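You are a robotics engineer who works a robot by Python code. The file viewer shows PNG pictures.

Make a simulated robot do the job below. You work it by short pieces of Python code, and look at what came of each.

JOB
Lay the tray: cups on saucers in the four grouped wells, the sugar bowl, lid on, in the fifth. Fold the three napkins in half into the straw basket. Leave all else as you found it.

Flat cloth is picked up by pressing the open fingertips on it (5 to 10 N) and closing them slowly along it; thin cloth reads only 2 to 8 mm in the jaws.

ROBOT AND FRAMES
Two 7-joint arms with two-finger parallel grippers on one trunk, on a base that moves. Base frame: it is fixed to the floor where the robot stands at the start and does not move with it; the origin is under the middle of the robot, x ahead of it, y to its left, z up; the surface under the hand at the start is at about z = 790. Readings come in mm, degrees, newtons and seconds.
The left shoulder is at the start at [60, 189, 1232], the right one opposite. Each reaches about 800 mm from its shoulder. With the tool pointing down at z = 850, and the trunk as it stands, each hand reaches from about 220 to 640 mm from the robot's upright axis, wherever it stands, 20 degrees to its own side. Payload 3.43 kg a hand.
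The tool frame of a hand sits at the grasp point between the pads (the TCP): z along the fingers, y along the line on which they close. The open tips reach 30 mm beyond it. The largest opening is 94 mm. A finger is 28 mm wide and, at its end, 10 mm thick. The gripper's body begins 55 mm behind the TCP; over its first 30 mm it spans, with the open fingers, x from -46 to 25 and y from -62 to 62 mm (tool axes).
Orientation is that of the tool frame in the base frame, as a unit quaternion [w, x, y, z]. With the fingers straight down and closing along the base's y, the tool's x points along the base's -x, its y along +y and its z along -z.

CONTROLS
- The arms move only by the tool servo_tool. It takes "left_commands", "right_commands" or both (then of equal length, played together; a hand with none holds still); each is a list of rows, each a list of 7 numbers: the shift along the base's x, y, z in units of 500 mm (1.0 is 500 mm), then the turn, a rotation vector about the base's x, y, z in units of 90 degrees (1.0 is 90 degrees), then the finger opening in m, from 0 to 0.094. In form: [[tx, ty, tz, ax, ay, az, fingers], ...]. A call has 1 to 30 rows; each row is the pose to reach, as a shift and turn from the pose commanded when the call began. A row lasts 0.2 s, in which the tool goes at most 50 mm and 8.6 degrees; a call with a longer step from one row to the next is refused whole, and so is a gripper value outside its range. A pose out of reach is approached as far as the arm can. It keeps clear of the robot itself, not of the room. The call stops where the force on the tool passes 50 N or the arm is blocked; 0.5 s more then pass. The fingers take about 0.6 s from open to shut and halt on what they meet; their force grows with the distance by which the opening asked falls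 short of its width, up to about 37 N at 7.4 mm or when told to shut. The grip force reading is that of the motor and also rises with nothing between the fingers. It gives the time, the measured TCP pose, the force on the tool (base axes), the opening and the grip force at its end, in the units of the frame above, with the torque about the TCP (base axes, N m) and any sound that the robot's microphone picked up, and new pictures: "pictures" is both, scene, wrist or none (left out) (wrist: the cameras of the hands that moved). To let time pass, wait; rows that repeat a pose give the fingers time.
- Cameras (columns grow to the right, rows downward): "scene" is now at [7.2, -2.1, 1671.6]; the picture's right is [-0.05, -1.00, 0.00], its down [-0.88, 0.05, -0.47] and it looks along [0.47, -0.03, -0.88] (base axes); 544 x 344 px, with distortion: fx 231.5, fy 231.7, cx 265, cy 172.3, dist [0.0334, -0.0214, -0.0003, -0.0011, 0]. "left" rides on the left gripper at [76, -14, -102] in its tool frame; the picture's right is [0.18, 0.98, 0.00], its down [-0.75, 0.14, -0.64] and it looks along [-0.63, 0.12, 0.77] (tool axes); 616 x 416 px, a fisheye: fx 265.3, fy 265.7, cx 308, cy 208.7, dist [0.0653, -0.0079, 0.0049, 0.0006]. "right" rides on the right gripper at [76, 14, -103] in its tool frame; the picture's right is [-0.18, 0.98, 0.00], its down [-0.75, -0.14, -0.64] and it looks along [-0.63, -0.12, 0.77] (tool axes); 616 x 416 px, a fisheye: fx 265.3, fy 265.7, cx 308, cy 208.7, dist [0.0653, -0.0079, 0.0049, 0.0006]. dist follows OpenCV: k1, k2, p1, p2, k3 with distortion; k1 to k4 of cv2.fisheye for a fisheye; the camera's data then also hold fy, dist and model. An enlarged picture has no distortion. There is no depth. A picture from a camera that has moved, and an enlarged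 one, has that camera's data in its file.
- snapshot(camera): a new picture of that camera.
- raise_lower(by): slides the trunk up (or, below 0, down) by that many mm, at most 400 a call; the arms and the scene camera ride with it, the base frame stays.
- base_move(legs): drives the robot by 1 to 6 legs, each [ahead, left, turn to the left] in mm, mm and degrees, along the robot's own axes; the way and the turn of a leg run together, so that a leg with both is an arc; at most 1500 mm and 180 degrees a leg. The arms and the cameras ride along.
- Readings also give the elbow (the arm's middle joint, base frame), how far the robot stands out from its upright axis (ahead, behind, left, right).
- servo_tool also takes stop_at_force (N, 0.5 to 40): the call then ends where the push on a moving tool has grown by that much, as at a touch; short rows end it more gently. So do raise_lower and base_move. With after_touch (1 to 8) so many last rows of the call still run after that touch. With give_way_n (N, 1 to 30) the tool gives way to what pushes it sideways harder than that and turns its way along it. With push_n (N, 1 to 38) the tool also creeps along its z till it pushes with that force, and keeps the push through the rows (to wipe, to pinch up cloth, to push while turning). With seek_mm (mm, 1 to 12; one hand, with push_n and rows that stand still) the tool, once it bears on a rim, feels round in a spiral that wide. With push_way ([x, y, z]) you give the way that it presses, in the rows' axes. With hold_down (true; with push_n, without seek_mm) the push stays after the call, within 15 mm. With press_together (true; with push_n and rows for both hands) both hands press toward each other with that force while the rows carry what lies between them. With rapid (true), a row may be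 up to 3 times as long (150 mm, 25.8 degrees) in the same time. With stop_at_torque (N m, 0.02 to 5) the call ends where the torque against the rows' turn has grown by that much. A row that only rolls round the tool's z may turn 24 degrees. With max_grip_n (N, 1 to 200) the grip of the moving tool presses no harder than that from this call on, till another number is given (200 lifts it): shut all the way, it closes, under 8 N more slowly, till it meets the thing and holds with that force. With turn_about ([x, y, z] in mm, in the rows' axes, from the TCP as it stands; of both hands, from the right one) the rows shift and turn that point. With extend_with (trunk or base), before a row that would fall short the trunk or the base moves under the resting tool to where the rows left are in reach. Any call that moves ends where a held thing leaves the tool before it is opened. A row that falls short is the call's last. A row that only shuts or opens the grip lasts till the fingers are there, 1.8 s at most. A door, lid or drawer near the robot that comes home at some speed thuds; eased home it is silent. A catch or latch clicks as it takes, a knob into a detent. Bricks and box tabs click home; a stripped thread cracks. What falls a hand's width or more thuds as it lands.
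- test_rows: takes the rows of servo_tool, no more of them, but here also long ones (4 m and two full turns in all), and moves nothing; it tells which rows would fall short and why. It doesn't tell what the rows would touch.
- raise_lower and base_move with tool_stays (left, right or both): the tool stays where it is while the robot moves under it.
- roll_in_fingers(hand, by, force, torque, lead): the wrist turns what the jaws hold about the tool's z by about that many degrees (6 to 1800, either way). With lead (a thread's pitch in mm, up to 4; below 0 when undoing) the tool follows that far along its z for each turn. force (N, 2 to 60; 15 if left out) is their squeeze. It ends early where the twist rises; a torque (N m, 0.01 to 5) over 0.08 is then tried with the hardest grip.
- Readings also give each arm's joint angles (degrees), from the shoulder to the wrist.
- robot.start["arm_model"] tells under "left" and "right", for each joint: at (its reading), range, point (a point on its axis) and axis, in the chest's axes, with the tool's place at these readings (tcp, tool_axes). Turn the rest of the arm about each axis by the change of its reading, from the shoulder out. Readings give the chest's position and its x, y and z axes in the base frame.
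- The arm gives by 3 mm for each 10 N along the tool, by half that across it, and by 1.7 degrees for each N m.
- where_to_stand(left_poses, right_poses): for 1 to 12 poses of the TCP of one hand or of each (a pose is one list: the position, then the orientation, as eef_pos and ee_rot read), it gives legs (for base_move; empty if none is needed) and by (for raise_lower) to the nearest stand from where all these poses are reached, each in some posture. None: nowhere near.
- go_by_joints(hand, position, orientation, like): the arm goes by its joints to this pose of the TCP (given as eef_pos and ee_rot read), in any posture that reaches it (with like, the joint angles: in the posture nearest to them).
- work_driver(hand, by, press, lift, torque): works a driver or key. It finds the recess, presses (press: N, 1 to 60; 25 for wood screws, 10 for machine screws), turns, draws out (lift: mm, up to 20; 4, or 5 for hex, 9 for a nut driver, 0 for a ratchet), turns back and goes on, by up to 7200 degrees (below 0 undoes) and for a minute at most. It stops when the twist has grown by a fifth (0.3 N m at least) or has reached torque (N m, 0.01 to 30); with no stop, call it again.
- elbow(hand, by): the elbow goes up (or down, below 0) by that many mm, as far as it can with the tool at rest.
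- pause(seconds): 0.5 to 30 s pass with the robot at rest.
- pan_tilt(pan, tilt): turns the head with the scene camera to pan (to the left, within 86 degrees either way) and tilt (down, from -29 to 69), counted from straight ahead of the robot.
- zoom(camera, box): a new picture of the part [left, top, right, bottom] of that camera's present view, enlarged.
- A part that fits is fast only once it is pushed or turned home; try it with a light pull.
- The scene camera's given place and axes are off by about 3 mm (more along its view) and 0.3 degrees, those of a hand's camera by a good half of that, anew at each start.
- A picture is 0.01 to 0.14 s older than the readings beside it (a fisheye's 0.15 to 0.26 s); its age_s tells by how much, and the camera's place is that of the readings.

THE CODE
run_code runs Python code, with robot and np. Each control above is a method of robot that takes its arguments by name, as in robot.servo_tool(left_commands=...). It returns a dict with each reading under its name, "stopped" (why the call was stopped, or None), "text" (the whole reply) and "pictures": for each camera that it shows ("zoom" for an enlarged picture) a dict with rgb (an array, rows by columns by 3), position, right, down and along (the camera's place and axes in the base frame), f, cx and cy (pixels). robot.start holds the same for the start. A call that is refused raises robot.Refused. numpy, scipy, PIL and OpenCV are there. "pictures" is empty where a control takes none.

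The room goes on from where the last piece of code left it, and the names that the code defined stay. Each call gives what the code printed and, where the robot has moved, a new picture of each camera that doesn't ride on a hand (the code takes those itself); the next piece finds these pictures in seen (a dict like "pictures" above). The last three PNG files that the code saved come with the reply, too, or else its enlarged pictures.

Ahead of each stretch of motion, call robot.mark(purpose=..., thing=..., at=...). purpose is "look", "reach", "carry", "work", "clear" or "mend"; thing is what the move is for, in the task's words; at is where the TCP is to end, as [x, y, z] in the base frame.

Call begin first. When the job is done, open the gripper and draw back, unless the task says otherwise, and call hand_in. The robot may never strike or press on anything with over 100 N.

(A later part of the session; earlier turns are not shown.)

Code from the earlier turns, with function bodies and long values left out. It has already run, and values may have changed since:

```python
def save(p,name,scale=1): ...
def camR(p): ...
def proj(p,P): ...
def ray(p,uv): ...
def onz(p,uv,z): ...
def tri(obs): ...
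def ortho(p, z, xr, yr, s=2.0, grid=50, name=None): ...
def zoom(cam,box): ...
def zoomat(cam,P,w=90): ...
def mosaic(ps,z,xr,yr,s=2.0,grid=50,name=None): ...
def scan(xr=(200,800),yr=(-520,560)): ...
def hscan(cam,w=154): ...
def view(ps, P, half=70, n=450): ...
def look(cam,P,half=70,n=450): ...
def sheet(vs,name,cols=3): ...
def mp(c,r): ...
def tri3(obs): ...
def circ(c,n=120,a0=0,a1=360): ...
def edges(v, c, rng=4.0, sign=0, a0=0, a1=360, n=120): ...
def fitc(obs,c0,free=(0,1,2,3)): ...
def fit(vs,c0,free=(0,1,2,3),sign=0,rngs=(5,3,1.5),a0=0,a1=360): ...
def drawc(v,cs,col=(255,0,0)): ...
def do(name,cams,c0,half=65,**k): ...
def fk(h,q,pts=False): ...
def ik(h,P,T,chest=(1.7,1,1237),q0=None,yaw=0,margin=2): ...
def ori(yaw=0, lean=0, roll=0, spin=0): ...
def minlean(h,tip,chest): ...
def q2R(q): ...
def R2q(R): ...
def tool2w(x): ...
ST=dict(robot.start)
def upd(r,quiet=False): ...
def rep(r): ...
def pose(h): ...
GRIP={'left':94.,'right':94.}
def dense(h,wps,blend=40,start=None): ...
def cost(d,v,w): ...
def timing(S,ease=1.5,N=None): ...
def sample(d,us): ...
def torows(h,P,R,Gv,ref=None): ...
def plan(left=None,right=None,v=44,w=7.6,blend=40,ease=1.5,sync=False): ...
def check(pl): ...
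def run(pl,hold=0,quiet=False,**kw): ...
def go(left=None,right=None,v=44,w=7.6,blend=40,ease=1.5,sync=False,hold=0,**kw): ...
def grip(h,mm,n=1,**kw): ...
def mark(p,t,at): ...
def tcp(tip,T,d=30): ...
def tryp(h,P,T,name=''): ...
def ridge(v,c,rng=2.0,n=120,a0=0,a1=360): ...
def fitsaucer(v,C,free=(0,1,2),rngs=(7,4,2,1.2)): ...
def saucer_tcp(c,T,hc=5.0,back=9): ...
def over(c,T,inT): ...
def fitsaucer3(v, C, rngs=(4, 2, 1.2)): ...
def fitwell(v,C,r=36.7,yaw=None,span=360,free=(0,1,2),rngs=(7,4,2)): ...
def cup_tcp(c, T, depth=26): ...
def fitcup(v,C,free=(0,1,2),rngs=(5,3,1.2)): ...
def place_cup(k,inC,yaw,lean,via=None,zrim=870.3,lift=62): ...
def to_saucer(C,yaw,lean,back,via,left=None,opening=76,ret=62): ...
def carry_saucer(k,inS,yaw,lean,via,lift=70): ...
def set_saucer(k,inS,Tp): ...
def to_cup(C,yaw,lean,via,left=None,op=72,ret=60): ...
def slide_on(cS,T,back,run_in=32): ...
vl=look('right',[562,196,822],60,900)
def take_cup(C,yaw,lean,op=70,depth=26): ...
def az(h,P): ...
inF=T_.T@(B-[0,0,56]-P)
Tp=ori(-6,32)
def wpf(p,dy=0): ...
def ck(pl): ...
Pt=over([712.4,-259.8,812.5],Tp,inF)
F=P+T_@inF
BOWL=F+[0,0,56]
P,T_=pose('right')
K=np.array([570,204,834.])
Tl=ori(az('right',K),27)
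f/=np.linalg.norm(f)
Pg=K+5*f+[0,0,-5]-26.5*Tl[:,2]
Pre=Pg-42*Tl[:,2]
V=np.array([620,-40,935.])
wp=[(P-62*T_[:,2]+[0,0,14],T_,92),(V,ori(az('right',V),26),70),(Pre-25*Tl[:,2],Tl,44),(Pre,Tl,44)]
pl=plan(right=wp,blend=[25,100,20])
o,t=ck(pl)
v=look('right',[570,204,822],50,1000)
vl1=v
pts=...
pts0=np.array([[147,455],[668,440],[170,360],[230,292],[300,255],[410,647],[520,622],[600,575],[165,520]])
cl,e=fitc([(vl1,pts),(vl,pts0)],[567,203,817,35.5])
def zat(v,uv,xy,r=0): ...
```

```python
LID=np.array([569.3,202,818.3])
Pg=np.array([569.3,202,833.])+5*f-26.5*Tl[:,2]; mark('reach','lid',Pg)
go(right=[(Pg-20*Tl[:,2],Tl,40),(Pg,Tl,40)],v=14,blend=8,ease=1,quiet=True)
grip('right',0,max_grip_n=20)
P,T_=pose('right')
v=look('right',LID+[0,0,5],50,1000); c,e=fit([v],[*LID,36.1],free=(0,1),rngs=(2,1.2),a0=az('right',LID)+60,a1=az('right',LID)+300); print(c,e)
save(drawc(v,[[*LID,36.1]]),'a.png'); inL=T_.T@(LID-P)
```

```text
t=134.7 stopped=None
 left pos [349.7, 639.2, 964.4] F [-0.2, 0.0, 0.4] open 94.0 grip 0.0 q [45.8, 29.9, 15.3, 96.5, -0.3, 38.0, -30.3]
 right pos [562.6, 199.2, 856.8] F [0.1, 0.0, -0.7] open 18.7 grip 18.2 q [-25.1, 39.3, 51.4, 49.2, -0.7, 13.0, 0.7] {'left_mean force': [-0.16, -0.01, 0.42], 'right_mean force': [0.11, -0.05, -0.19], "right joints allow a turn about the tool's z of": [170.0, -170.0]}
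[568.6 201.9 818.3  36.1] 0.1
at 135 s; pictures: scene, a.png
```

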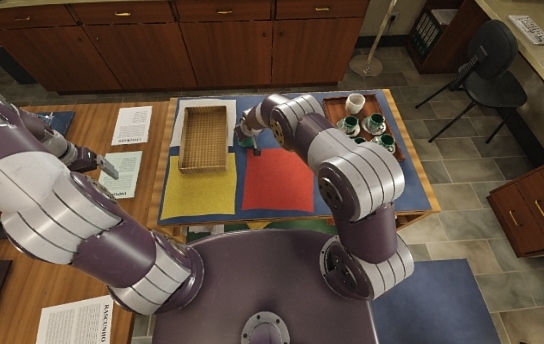

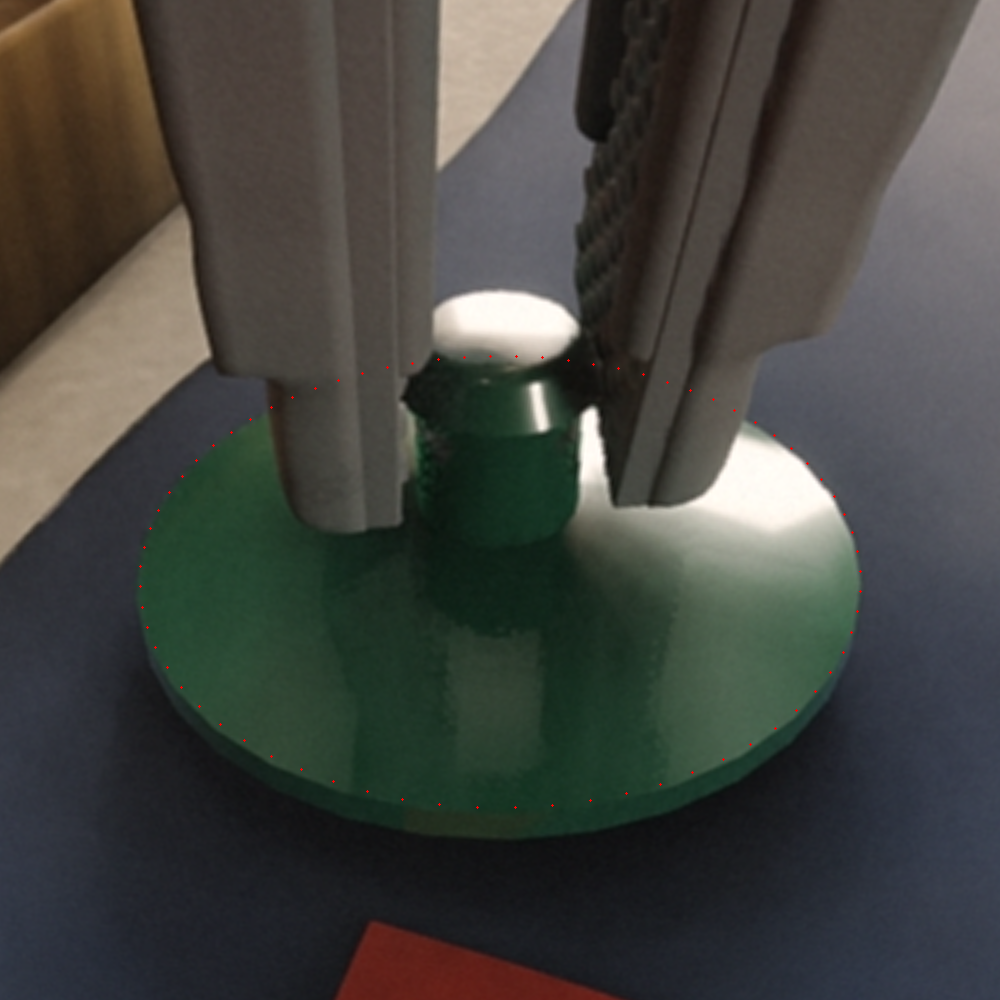

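```python
inL=T_.T@(np.array([568.9,201.9,818.3])-P)
Tp=ori(-14,27); mark('carry','lid',over(BOWL+[0,0,3],Tp,inL))
def wl(p,dy=0):
    T=ori(az('right',p)+dy,27); return (over(p,T,inL),T)
wp=[wl([580,195,885]),wl([660,-20,915]),(over(BOWL+[-3,25,46],Tp,inL),Tp),(over(BOWL+[0,0,36],Tp,inL),Tp)]
pl=plan(right=wp+[(over(BOWL+[0,0,0],Tp,inL),Tp)],blend=[35,100,15,3],v=38); o,t=ck(pl); print(t); assert o
pl=plan(right=wp,blend=[35,100,15],v=38); o,t=ck(pl); assert o
run(pl)
P,T_=pose('right'); Lc=P+T_@inL; print(Lc)
v=look('right',BOWL+[0,0,5],60,1000)
save(drawc(v,[[*Lc,36.1],[*BOWL,34.1],[BOWL[0],BOWL[1],BOWL[2]-27,36.2]]),'a.png')
```

```text
every row is in reach
t=138.4 stopped=None
 left pos [349.4, 639.4, 964.0] F [-0.4, 0.1, 0.3] open 94.0 grip 0.0 q [46.0, 30.9, 14.4, 96.8, -0.2, 37.7, -30.6]
 right pos [706.5, -258.8, 945.5] F [0.4, 0.3, -0.2] open 18.7 grip 18.8 q [20.1, 79.7, 3.9, 18.7, 4.5, 50.8, -8.4] {"right joints allow a turn about the tool's z of": [180.0, -160.0]}
[ 713.27832008 -260.05679613  907.00708065]
at 138 s; pictures: scene, a.png
```

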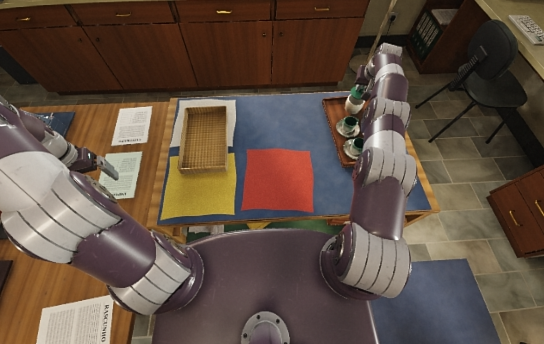

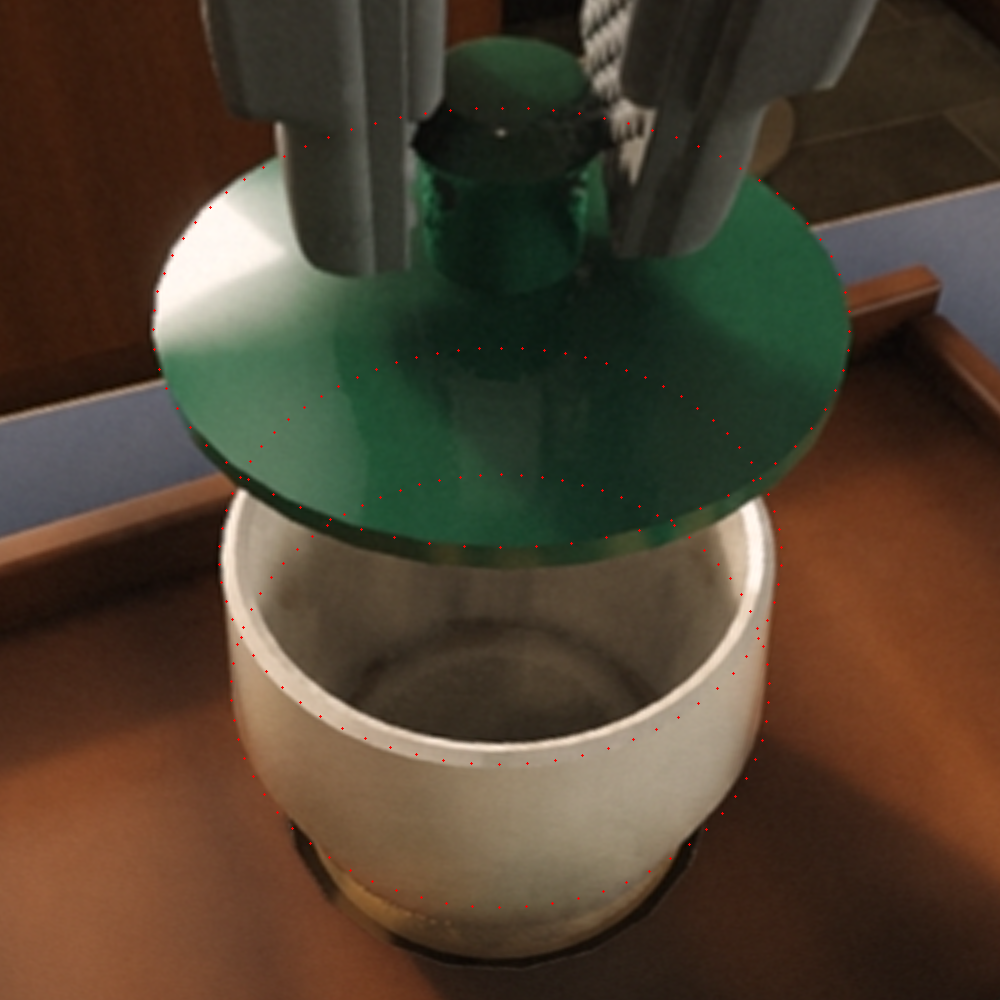

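```python
Pt=over(BOWL+[-0.2,0.3,0],Tp,inL); mark('carry','lid',Pt)
go(right=[(Pt+[0,0,15],Tp),(Pt,Tp)],v=[12,3],blend=3,ease=0.5,stop_at_force=5)
P,T_=pose('right'); Lc=P+T_@inL; print(Lc)
v=look('right',BOWL+[0,0,-5],60,1000)
save(drawc(v,[[*Lc,36.1]]),'a.png')
```

```text
t=140.7 stopped=None
 left pos [349.5, 639.2, 964.4] F [-0.4, -0.1, 0.3] open 94.0 grip 0.0 q [46.0, 30.5, 14.8, 96.6, -0.2, 37.8, -30.5]
 right pos [706.4, -258.0, 910.9] F [-0.1, -0.5, 1.7] open 18.7 grip 18.0 q [19.7, 85.1, -0.9, 22.0, 3.6, 46.8, -7.4] {"right joints allow a turn about the tool's z of": [180.0, -160.0]}
[ 713.031693   -259.76997076  872.40171625]
at 141 s; pictures: scene, a.png
```

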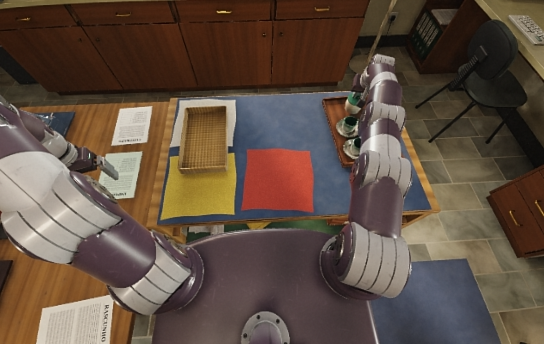

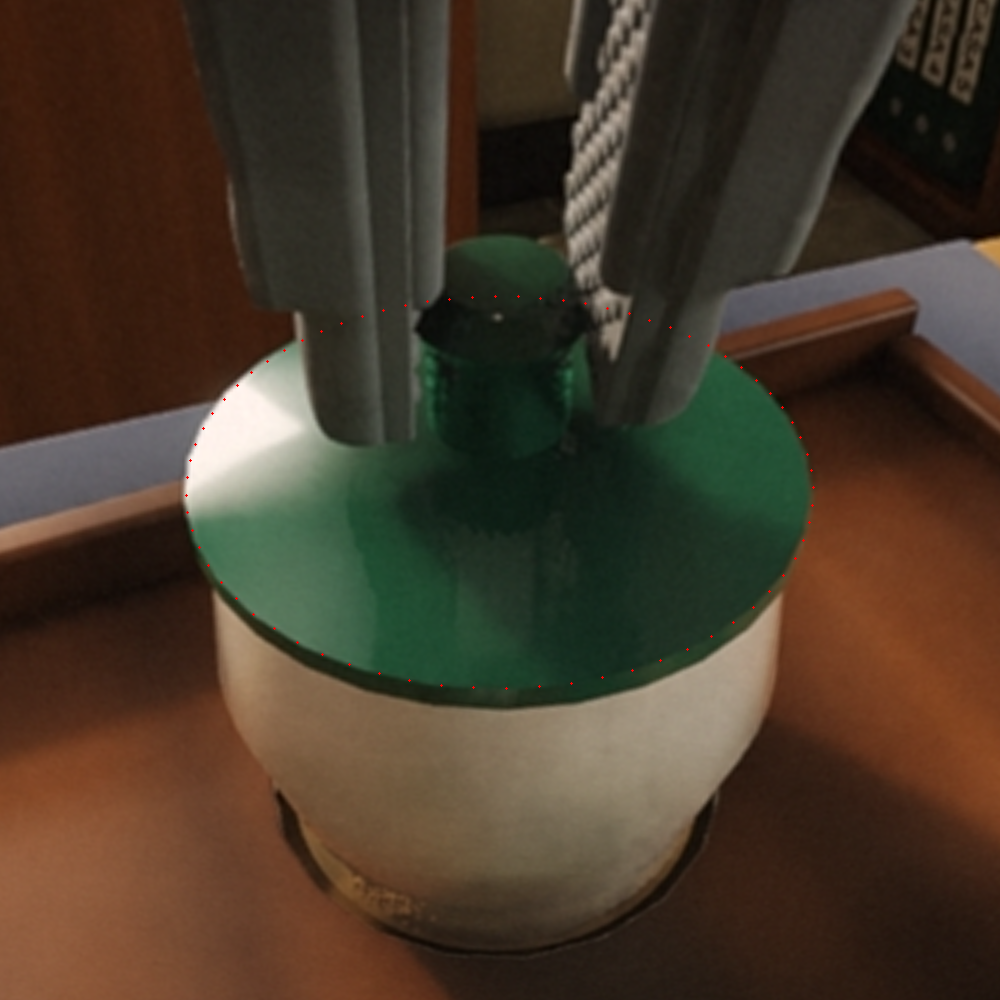

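```python
P,T_=pose('right'); mark('work','lid',P+[0,0,-2])
go(right=[(P+[0,0,-4],Tp)],v=1.5,ease=0.5,stop_at_force=5)
P,T_=pose('right'); print(P+T_@inL)
mark('clear','lid',P-45*T_[:,2]); grip('right',50)
v=look('right',BOWL+[0,0,-5],60,800); save(drawc(v,[[*(P+T_@inL),36.1]]),'a.png')
SC1=scan((230,850),(-100,520))
mosaic(SC1,804,(230,840),(-100,530),1.8,name='m0.png');
mosaic(SC1,848,(400,760),(240,480),3,grid=20,name='m1.png');
```

```text
t=142.2 stopped=stopped in row 4 (right hand): the force on the tool changed by as much as was asked; the commanded pose now lies on the row's line, as far along as the tool got
 left pos [349.6, 639.2, 964.4] F [-0.4, 0.1, 0.4] open 94.0 grip 0.1 q [46.0, 30.5, 14.8, 96.6, -0.2, 37.8, -30.5]
 right pos [706.0, -257.9, 910.8] F [0.8, -0.3, 1.5] open 18.7 grip 18.8 q [19.8, 83.6, 0.5, 23.0, 4.0, 45.7, -8.2] {"right joints allow a turn about the tool's z of": [180.0, -160.0], 'stopped in row 4 (right hand)': "the force on the tool changed by as much as was asked; the commanded pose now lies on the row's line, as far along as the tool got"}
[ 712.87950476 -259.5660024   872.34058177]
t=142.7 stopped=None
 left pos [349.6, 639.1, 964.5] F [-0.1, -0.1, 0.4] open 94.0 grip 0.0 q [46.0, 30.5, 14.8, 96.6, -0.2, 37.8, -30.5]
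 right pos [705.6, -257.8, 910.0] F [0.4, 0.0, 0.2] open 49.7 grip 0.0 q [19.8, 83.3, 0.9, 23.3, 3.9, 45.4, -8.2] {'left_mean force': [-0.17, -0.08, 0.41], 'right_mean force': [0.36, -0.02, 0.46], "right joints allow a turn about the tool's z of": [180.0, -160.0]}
at 143 s; pictures: scene, a.png, m0.png, m1.png
```

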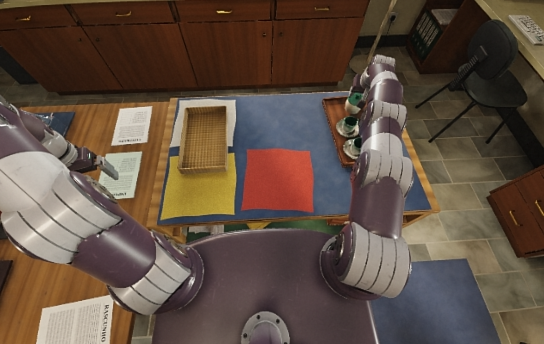

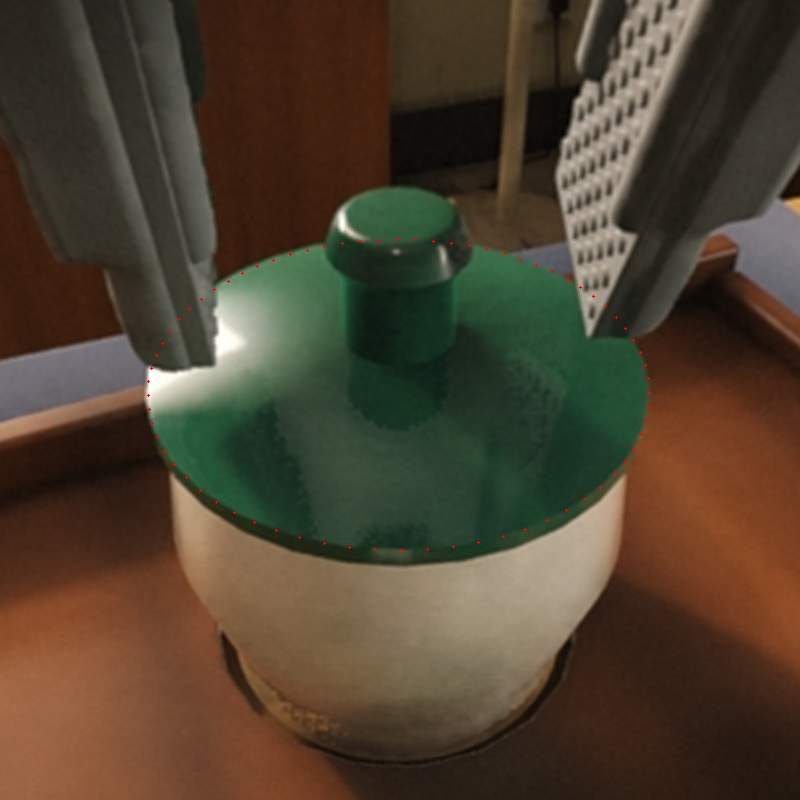

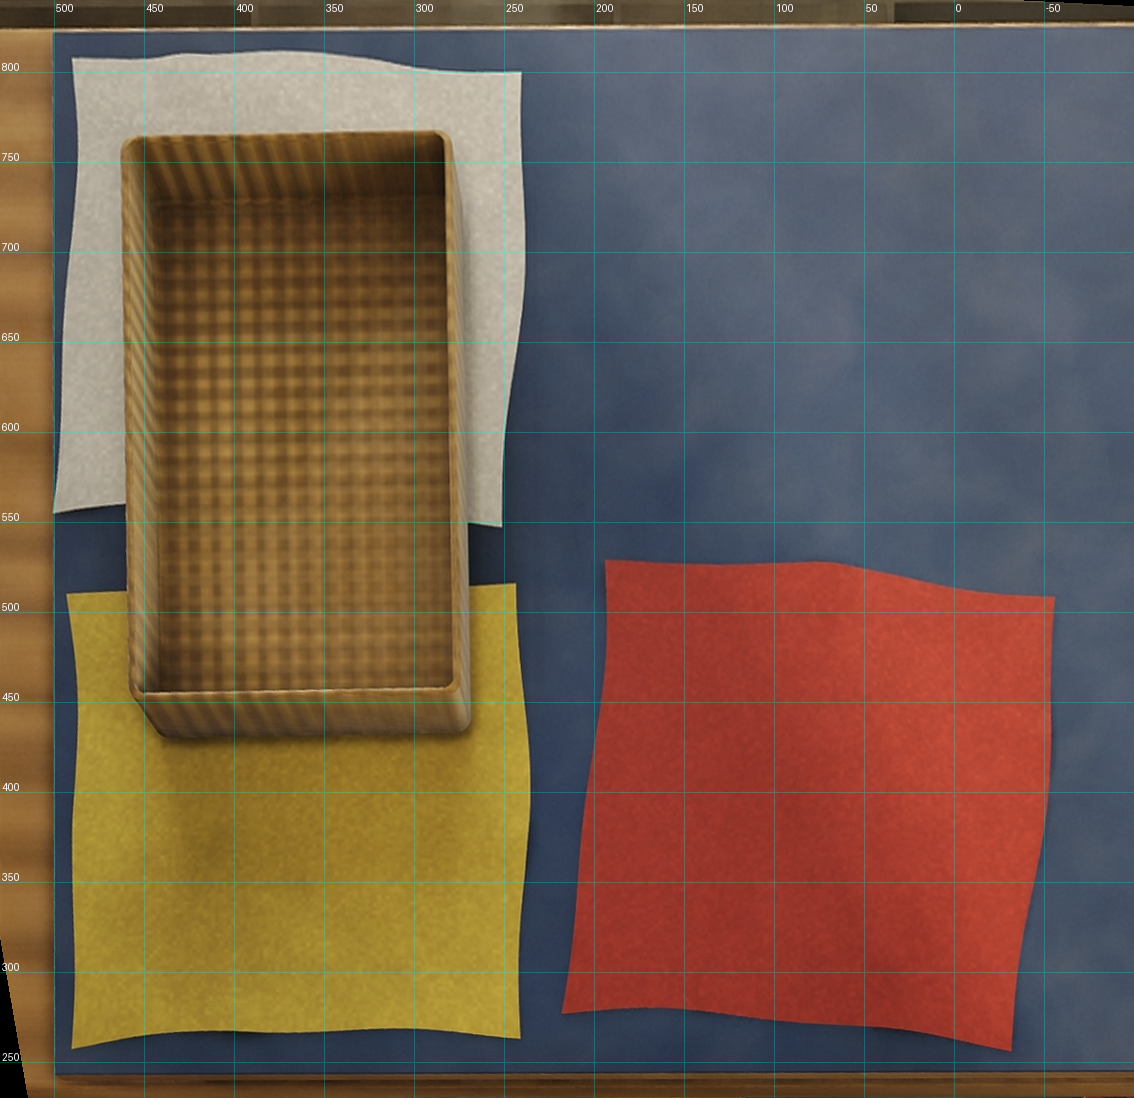

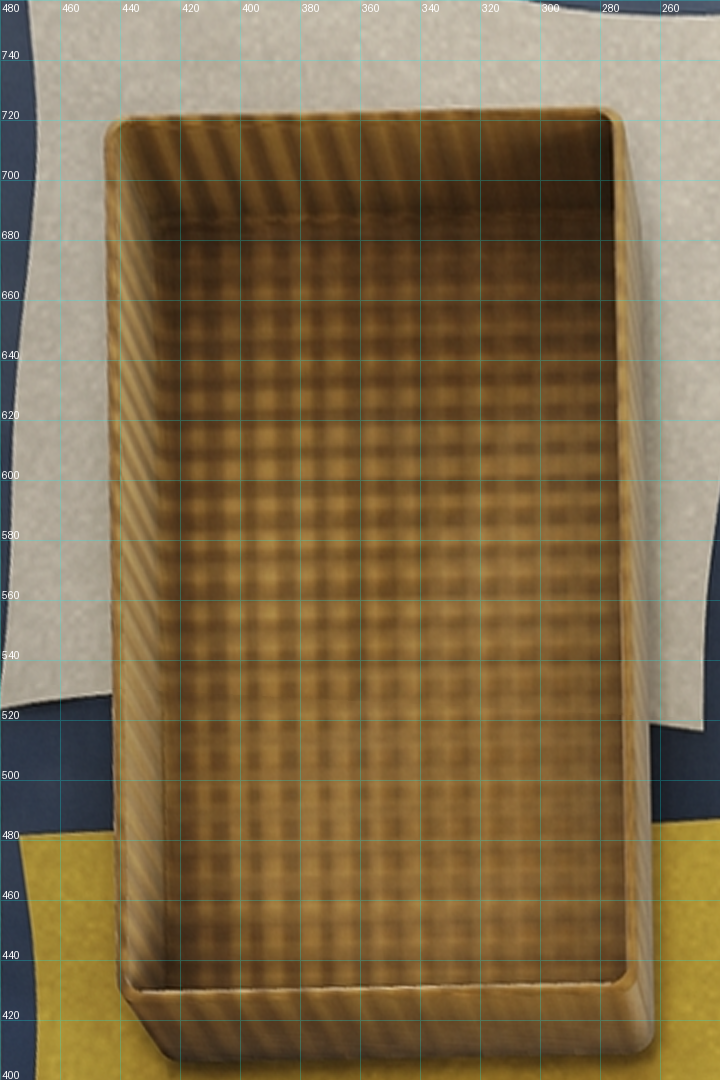

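```python
P,T_=pose('right')
BK0=np.array([575.5,357.])  # basket centre as the scene camera sees it
mark('reach','straw basket',[580,277.5,842])
pl=plan(right=[(P-45*T_[:,2]+[0,0,10],T_,50),([520,-170,975],ori(10,10),54),([390,-90,935],ori(50,0),54)],
        left=[([520,380,945],ori(3,0),60),([580,277.5,925],ori(0.8,0),40),([580,277.5,898],ori(0.8,0),40)],blend={'right':[25,100],'left':[80,18]})
o,t=ck(pl); print(t); assert o
run(pl)
v=look('left',[580,277,840],90,900); save(v,'a.png')
Lp=robot.snapshot(camera='left')['pictures']['left']
ortho(look('left',[560,277,840],130,900),847,(470,650),(220,340),5,grid=10,name='b.png');
```

```text
every row is in reach
t=145.7 stopped=None
 left pos [579.9, 277.2, 897.8] F [0.2, 0.2, 0.1] open 40.0 grip 0.0 q [-7.2, 58.1, 8.2, 64.7, -0.5, 48.8, 8.5]
 right pos [389.6, -89.3, 934.9] F [0.4, -0.1, -0.1] open 52.6 grip 0.2 q [9.1, 9.7, 44.1, 98.1, -0.2, 28.3, -58.9] {"left joints allow a turn about the tool's z of": [180.0, -160.0], "right joints allow a turn about the tool's z of": [230.0, -110.0]}
Traceback (most recent call last):
  File "code66", line 11, in <module>
    ortho(look('left',[560,277,840],130,900),847,(470,650),(220,340),5,grid=10,name='b.png');
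          ~~~~^^^^^^^^^^^^^^^^^^^^^^^^^^^^^^
  File "code6", line 21, in look
    z=zoomat(cam,P,w)
  File "code3", line 65, in zoomat
    return zoom(cam,[u-w/2,v-h/2,u+w/2,v+h/2])
  File "code3", line 61, in zoom
    def zoom(cam,box): return robot.zoom(camera=cam,box=list(map(float,box)))['pictures']['zoom']
                              ~~~~~~~~~~^^^^^^^^^^^^^^^^^^^^^^^^^^^^^^^^^^^^^
Refused: -36.13142306562122 is not a number from 0 to 616
at 146 s; pictures: scene, a.png
```

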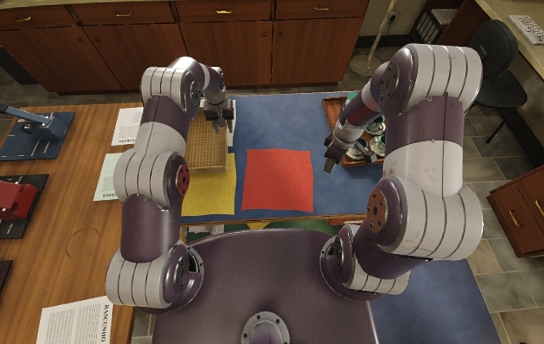

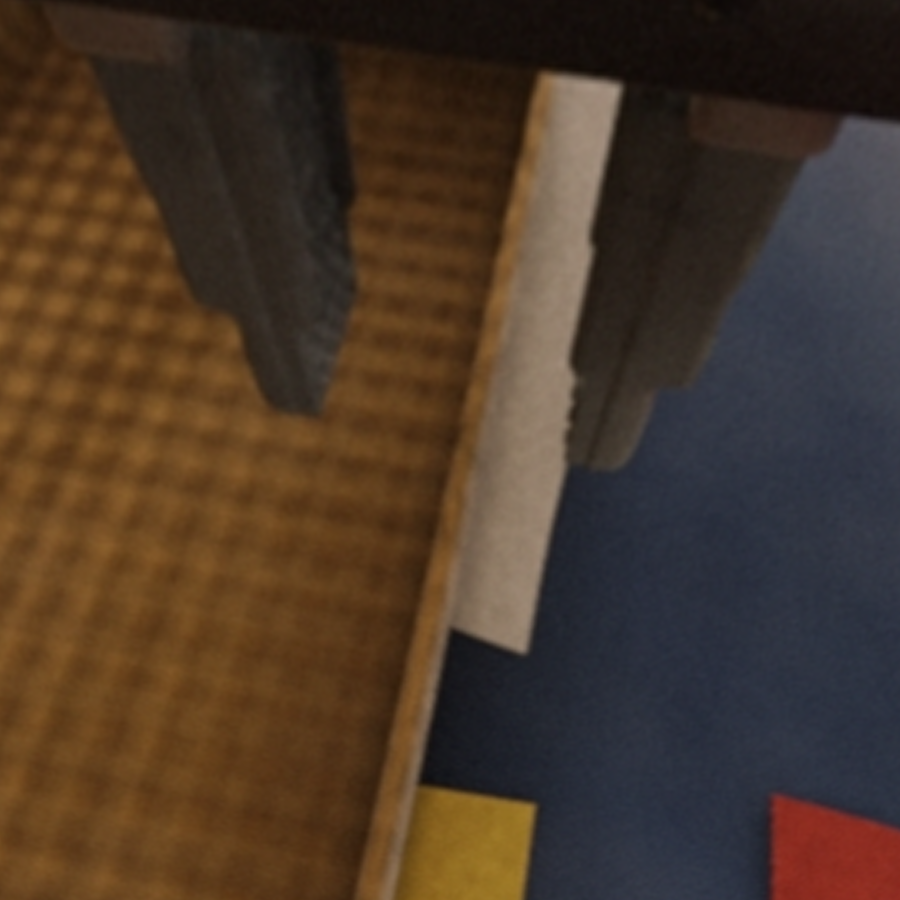

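```python
def zoomat(cam,P,w=90):
    p=robot.snapshot(camera=cam)['pictures'][cam]; u,v=proj(p,P); H,W_=p['rgb'].shape[:2]; w=min(w,W_-1); h=w*H/W_
    u=np.clip(u,w/2,W_-w/2); v=np.clip(v,h/2,H-h/2)
    return zoom(cam,[max(u-w/2,0),max(v-h/2,0),min(u+w/2,W_),min(v+h/2,H)])
print(onz(v,[[541,85],[505,270],[466,450],[420,650],[368,895]],847).round(1))
print(onz(v,[[528,655],[537,803],[772,794]],802).round(1))
```

```text
[[676.  275.3 847. ]
 [620.6 273.7 847. ]
 [577.3 273.3 847. ]
 [538.2 273.4 847. ]
 [499.7 272.7 847. ]]
[[552.  253.3 802. ]
 [522.1 246.2 802. ]
 [534.1 198.6 802. ]]
at 146 s; pictures: none, as the robot has not moved
```

```python
T0=ori(0.8,0); GB=np.array([581,273.5,841.])
mark('reach','straw basket',GB)
go(left=[(GB+[0,0,30],T0,30),(GB,T0,30)],v=18,blend=10,ease=1,quiet=True)
grip('left',0,max_grip_n=200)
mark('carry','straw basket',[547,75,841])
go(left=[(GB+[0,0,30],T0)],v=6,ease=0.5,stop_at_force=12)
print(ST['left_moment'],ST['left_ee_rot'])
save(look('scene',[560,330,830],260,900),'a.png')
save(robot.snapshot(camera='right')['pictures']['right'],'R.png',1.5)
```

```text
t=147.7 stopped=None
 left pos [580.7, 273.2, 841.5] F [0.2, 0.6, -0.1] open 7.9 grip 36.7 q [-7.4, 65.6, 9.1, 60.1, -0.1, 45.2, 8.3]
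 right pos [390.2, -90.0, 934.9] F [0.3, -0.5, 0.1] open 52.6 grip 0.0 q [9.2, 9.8, 44.0, 98.0, -0.1, 28.5, -59.0] {'left_mean force': [0.15, 0.39, -0.04], 'right_mean force': [0.31, -0.39, 0.02], "left joints allow a turn about the tool's z of": [180.0, -160.0]}
t=149.4 stopped=None
 left pos [581.1, 273.7, 871.0] F [0.0, -0.2, -1.6] open 7.9 grip 37.0 q [-7.3, 61.7, 8.8, 62.2, 0.2, 47.3, 8.0]
 right pos [390.2, -90.1, 934.8] F [0.6, -0.3, 0.0] open 52.6 grip 0.1 q [9.2, 9.8, 44.0, 98.0, -0.1, 28.5, -59.0] {"left joints allow a turn about the tool's z of": [180.0, -160.0]}
[-0.09, 0.01, 0.0] [-0.002, -0.006, 1.0, -0.003]
at 149 s; pictures: scene, a.png, R.png
```

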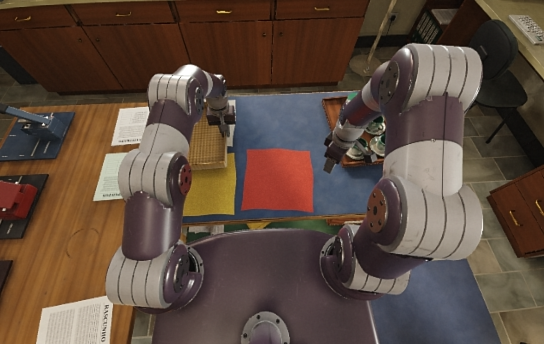

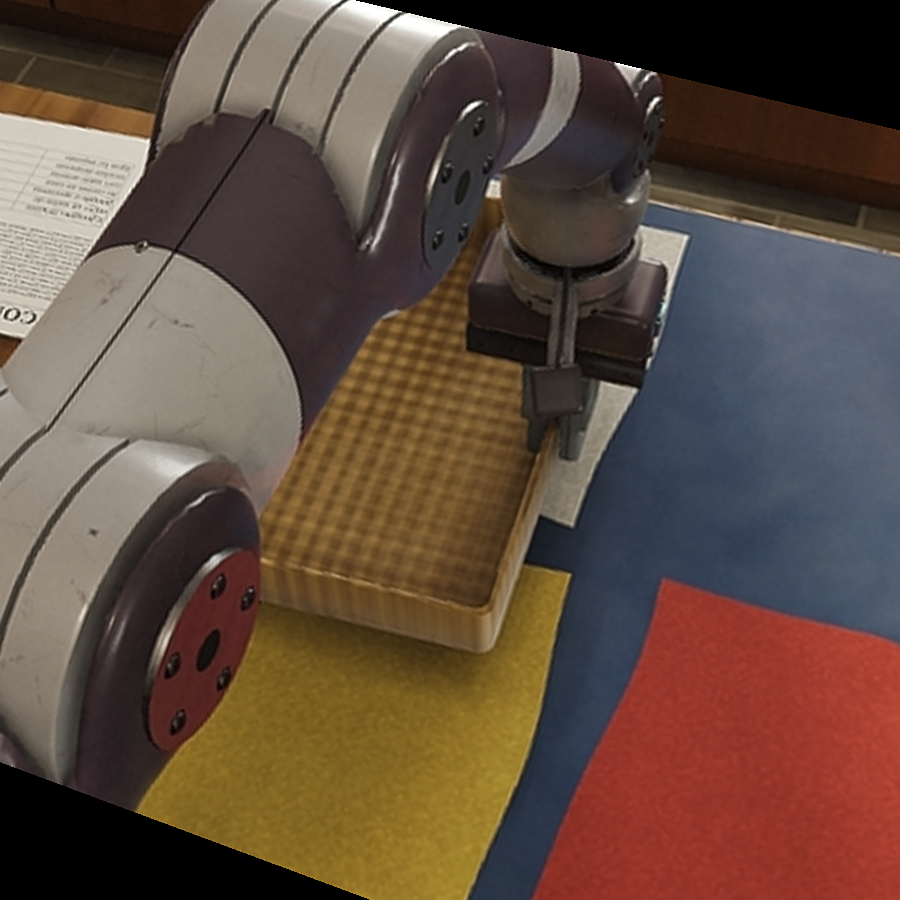

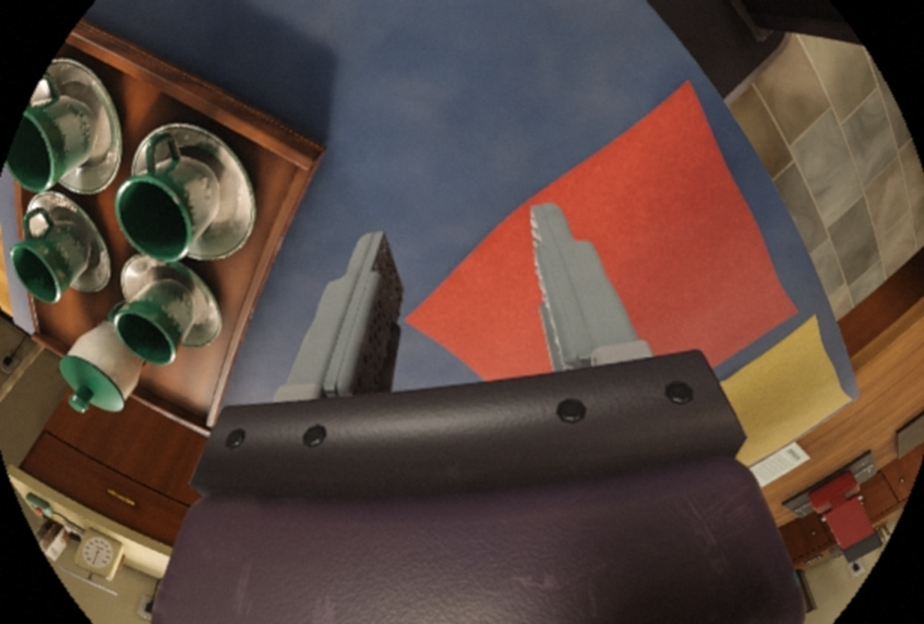

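```python
T1=ori(-90,0); GB1=np.array([546,82,841.])
mark('carry','straw basket',GB1)
pl=plan(left=[(GB1+[8,95,36],ori(-48,0)),(GB1+[0,0,32],T1),(GB1+[0,0,12],T1)],v=30,w=6.5,blend=[60,15]); o,t=ck(pl); print(t); assert o
run(pl,quiet=True)
go(left=[(GB1+[0,0,-6],T1)],v=3.5,ease=0.5,stop_at_force=3)
print(ST['left_moment'],ST['left_ee_rot'])
SC1=scan((230,850),(-100,520))
mosaic(SC1,804,(230,840),(-130,530),1.6,name='m0.png');
```

```text
every row is in reach
t=154.9 stopped=stopped in row 6 (left hand): the force on the tool changed by as much as was asked; the commanded pose now lies on the row's line, as far along as the tool got
 left pos [545.4, 82.2, 840.9] F [0.0, -0.1, -0.7] open 7.9 grip 37.0 q [-28.1, 72.2, 5.9, 50.2, -0.2, 51.5, -61.4]
 right pos [390.2, -90.1, 934.8] F [0.5, 0.1, 0.2] open 52.6 grip 0.1 q [9.1, 9.7, 44.0, 98.0, -0.2, 28.5, -58.8] {"left joints allow a turn about the tool's z of": [110.0, -230.0], 'stopped in row 6 (left hand)': "the force on the tool changed by as much as was asked; the commanded pose now lies on the row's line, as far along as the tool got"}
[0.11, 0.04, 0.01] [0.002, 0.705, 0.709, 0.001]
at 155 s; pictures: scene, m0.png
```

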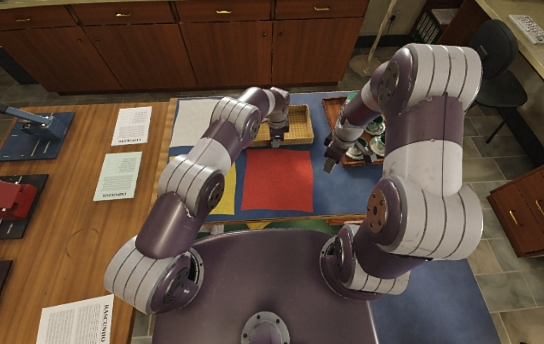

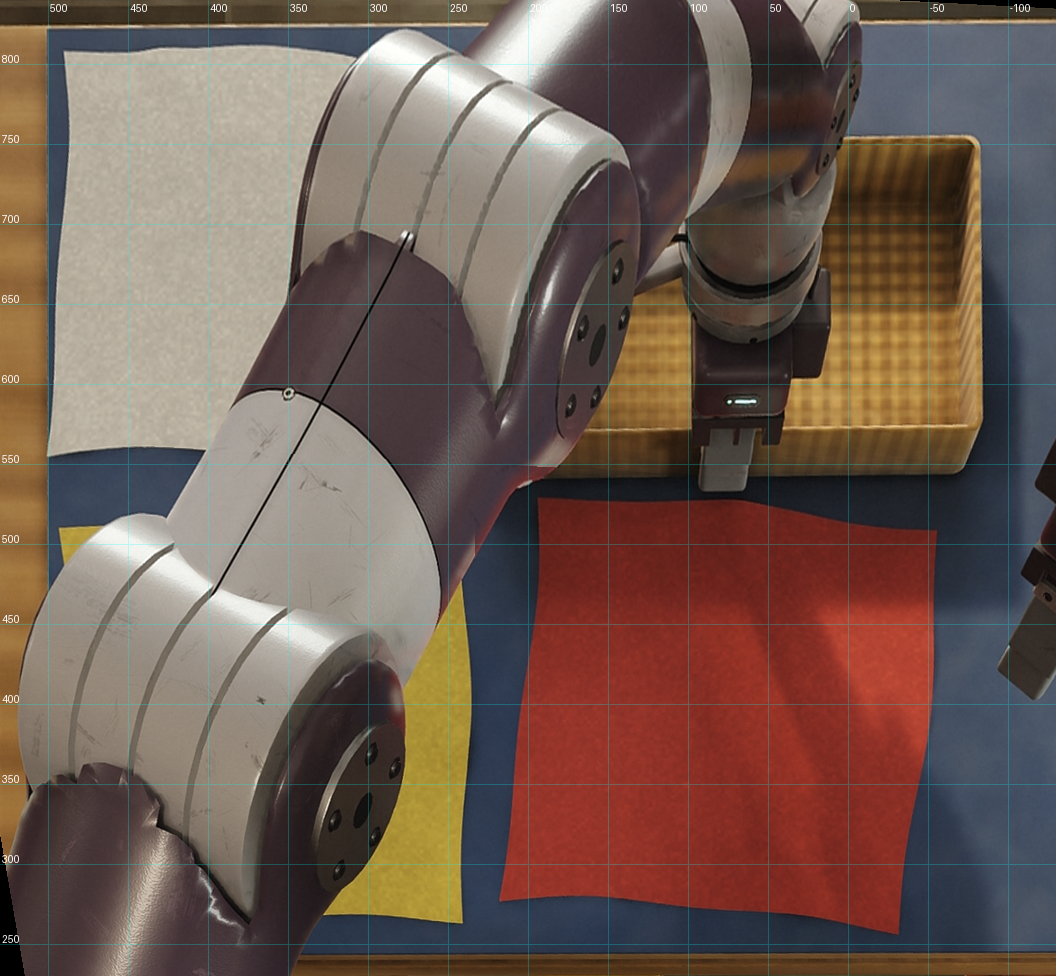

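```python
PL,TL=pose('left'); mark('clear','straw basket',PL+[0,0,55]); grip('left',30)
yw=-4.7; TLp=ori(-90+yw,0); TRp=ori(90+yw,0)
pL=np.array([405.5,158,830.]); pR=np.array([390.5,13,835.])
mark('reach','red napkin',pL)
pl=plan(left=[(PL+[0,0,62],TL,30),(pL+[15,0,62],TLp,66),(pL+[0,0,28],TLp,66)],right=[(pR+[0,-20,60],TRp,66),(pR+[0,0,28],TRp,66)],blend=25)
o,t=ck(pl); print(t); assert o
run(pl)
HL=hscan('left',205); HR=hscan('right',205)
a=mosaic(HL,803,(230,560),(-90,260),2,grid=25); b=mosaic(HR,808,(230,560),(-90,260),2,grid=25)
sheet([a,b],'a.png',2)
```

```text
t=155.4 stopped=None
 left pos [546.2, 81.9, 840.6] F [0.1, 0.0, 0.1] open 29.9 grip 0.1 q [-28.1, 72.5, 5.7, 49.8, -0.1, 51.7, -61.5]
 right pos [390.2, -90.1, 934.8] F [0.3, -0.2, 0.4] open 52.6 grip 0.0 q [9.1, 9.8, 44.0, 98.0, -0.2, 28.5, -58.8] {'left_mean force': [0.05, -0.11, -0.14], 'right_mean force': [0.37, 0.0, 0.31], "left joints allow a turn about the tool's z of": [110.0, -230.0]}
every row is in reach
t=157.8 stopped=None
 left pos [404.8, 158.2, 857.8] F [0.1, 0.2, 0.2] open 67.0 grip 0.1 q [-28.1, 37.9, 26.7, 93.6, -0.5, 21.6, -66.3]
 right pos [390.4, 12.8, 863.1] F [0.2, 0.1, 0.0] open 66.6 grip 0.0 q [-8.5, 19.9, 48.7, 93.1, 0.4, 18.2, -77.3] {"left joints allow a turn about the tool's z of": [100.0, -240.0], "right joints allow a turn about the tool's z of": [250.0, -90.0]}
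at 158 s; pictures: scene, a.png
```

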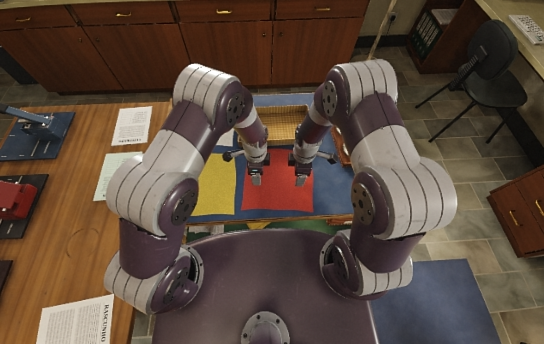

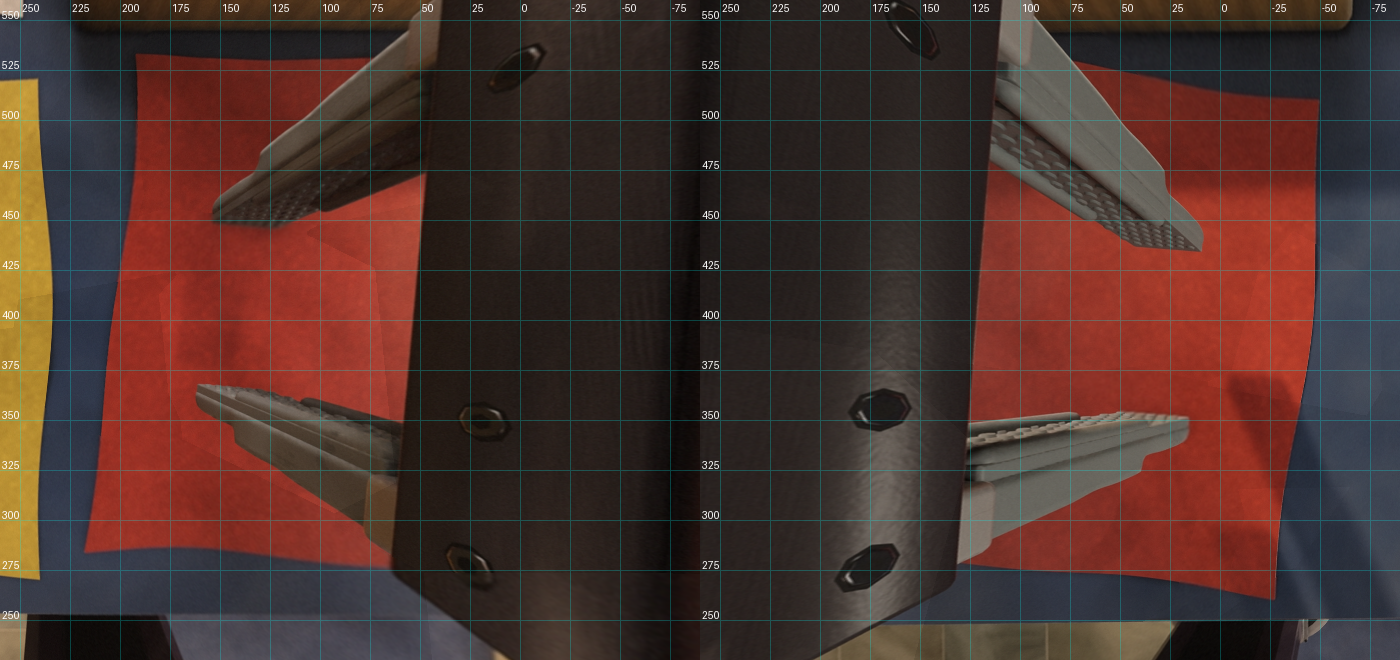

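```python
def pinch(pL,pR,TLp,TRp,name,op=66,push=7):
    mark('reach',name,pL)
    go(left=[(pL+[0,0,3],TLp,op)],right=[(pR+[0,0,3],TRp,op)],v=12,ease=1,quiet=True)
    mark('work',name,pL)
    os_=[op]*5+list(np.linspace(op,0,13)[1:])+[0]*2
    rows=[[0,0,0,0,0,0,o/1000] for o in os_]
    r=upd(robot.servo_tool(left_commands=rows,right_commands=rows,push_n=push,max_grip_n=200)); GRIP['left']=GRIP['right']=0
    return r
pL=np.array([406,156,830.]); pR=np.array([390.8,12,835.])
r=pinch(pL,pR,TLp,TRp,'red napkin')
a=look('left',pL+[0,0,-20],110,700); b=look('right',pR+[0,0,-20],110,700); sheet([a,b],'a.png',2)
save(look('scene',[395,80,810],190,900),'b.png')
```

```text
t=165.6 stopped=None
 left pos [407.2, 155.4, 834.1] F [1.0, -2.2, 8.0] open 2.2 grip 36.7 q [-28.2, 42.1, 27.2, 90.6, -0.1, 20.1, -66.3]
 right pos [390.8, 12.7, 835.8] F [0.1, 2.3, 6.4] open 6.8 grip 28.4 q [-8.4, 24.7, 50.0, 90.1, 0.8, 14.8, -78.1] {'left_mean force': [0.48, -0.06, 6.76], 'right_mean force': [-0.1, 0.1, 6.71], "left joints allow a turn about the tool's z of": [100.0, -230.0], "right joints allow a turn about the tool's z of": [250.0, -90.0]}
at 166 s; pictures: scene, a.png, b.png
```

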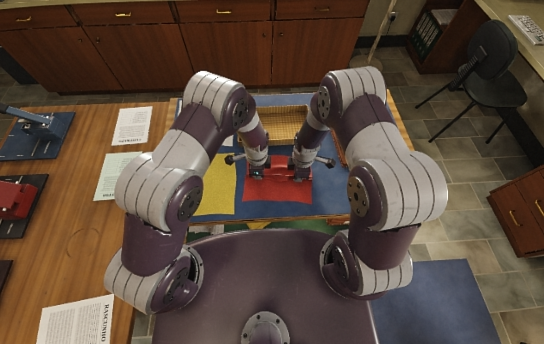

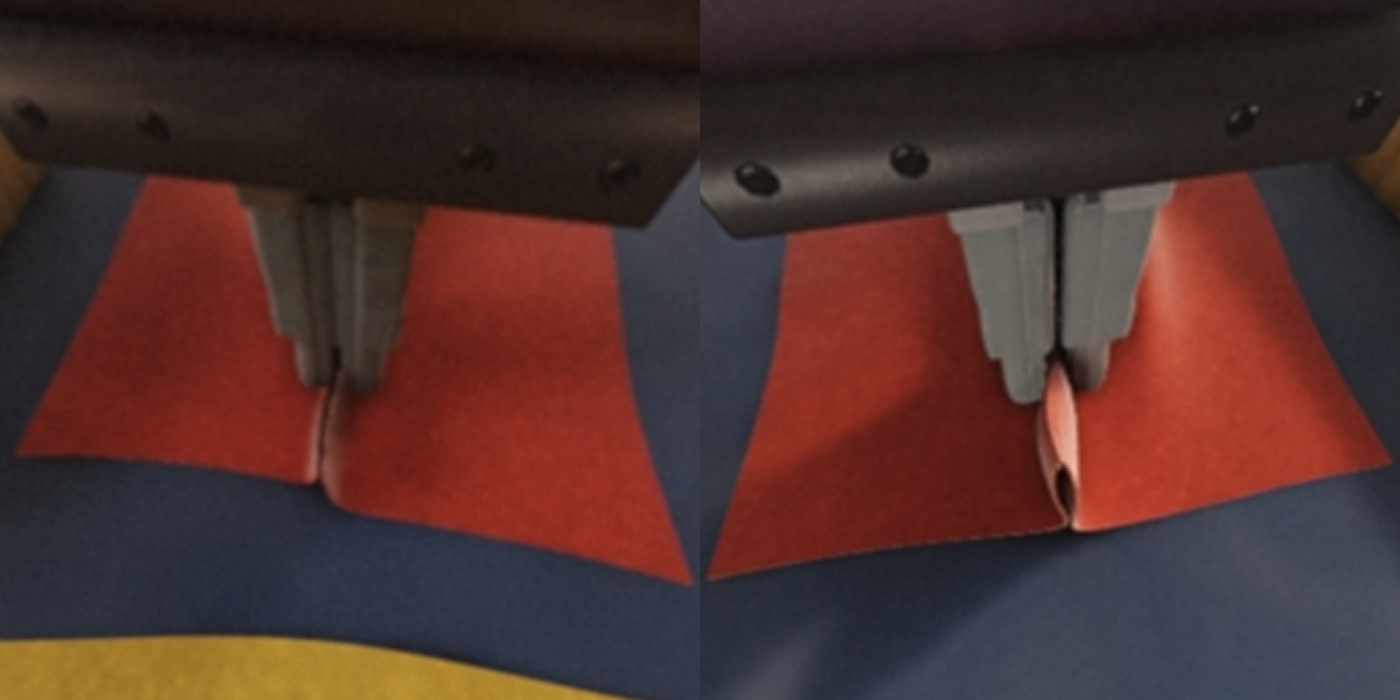

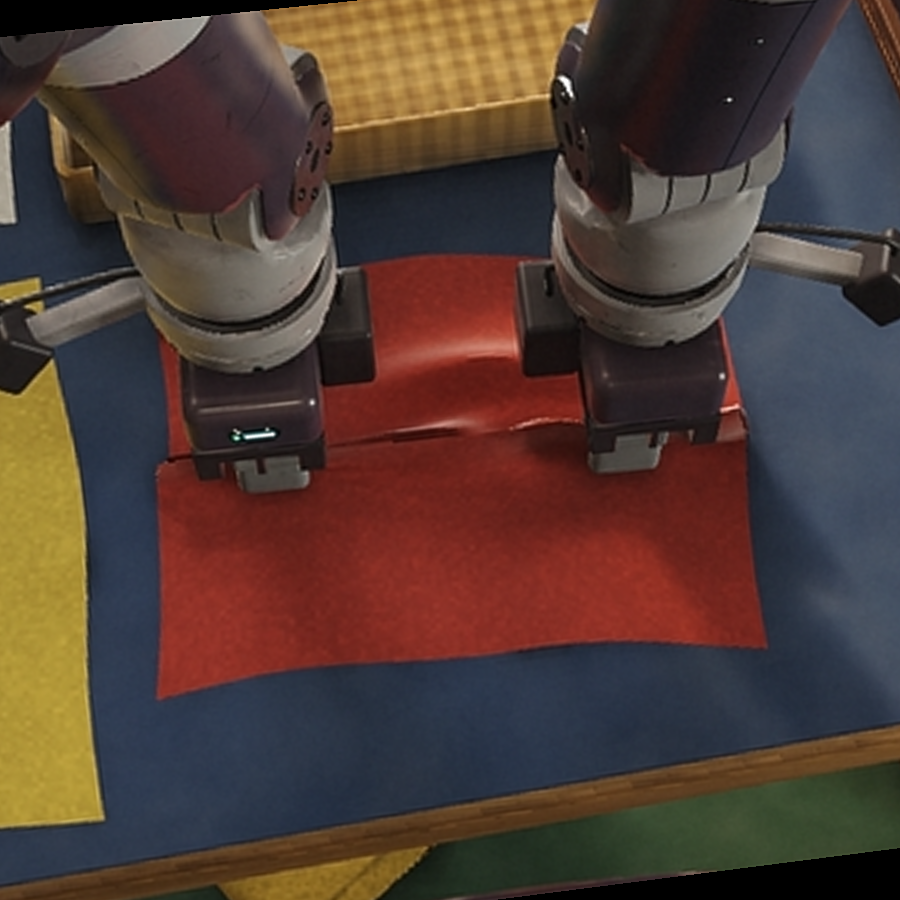

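```python
HL=hscan('left',205); HR=hscan('right',205)
a=mosaic(HL,805,(270,520),(60,240),3.2,grid=20); b=mosaic(HR,808,(270,520),(-70,110),3.2,grid=20)
sheet([a,b],'a.png',2)
a=look('left',[410,190,815],40,700); b=look('right',[388,-25,820],40,700); sheet([a,b],'b.png',2)
```

```text
at 166 s; pictures: a.png, b.png
```

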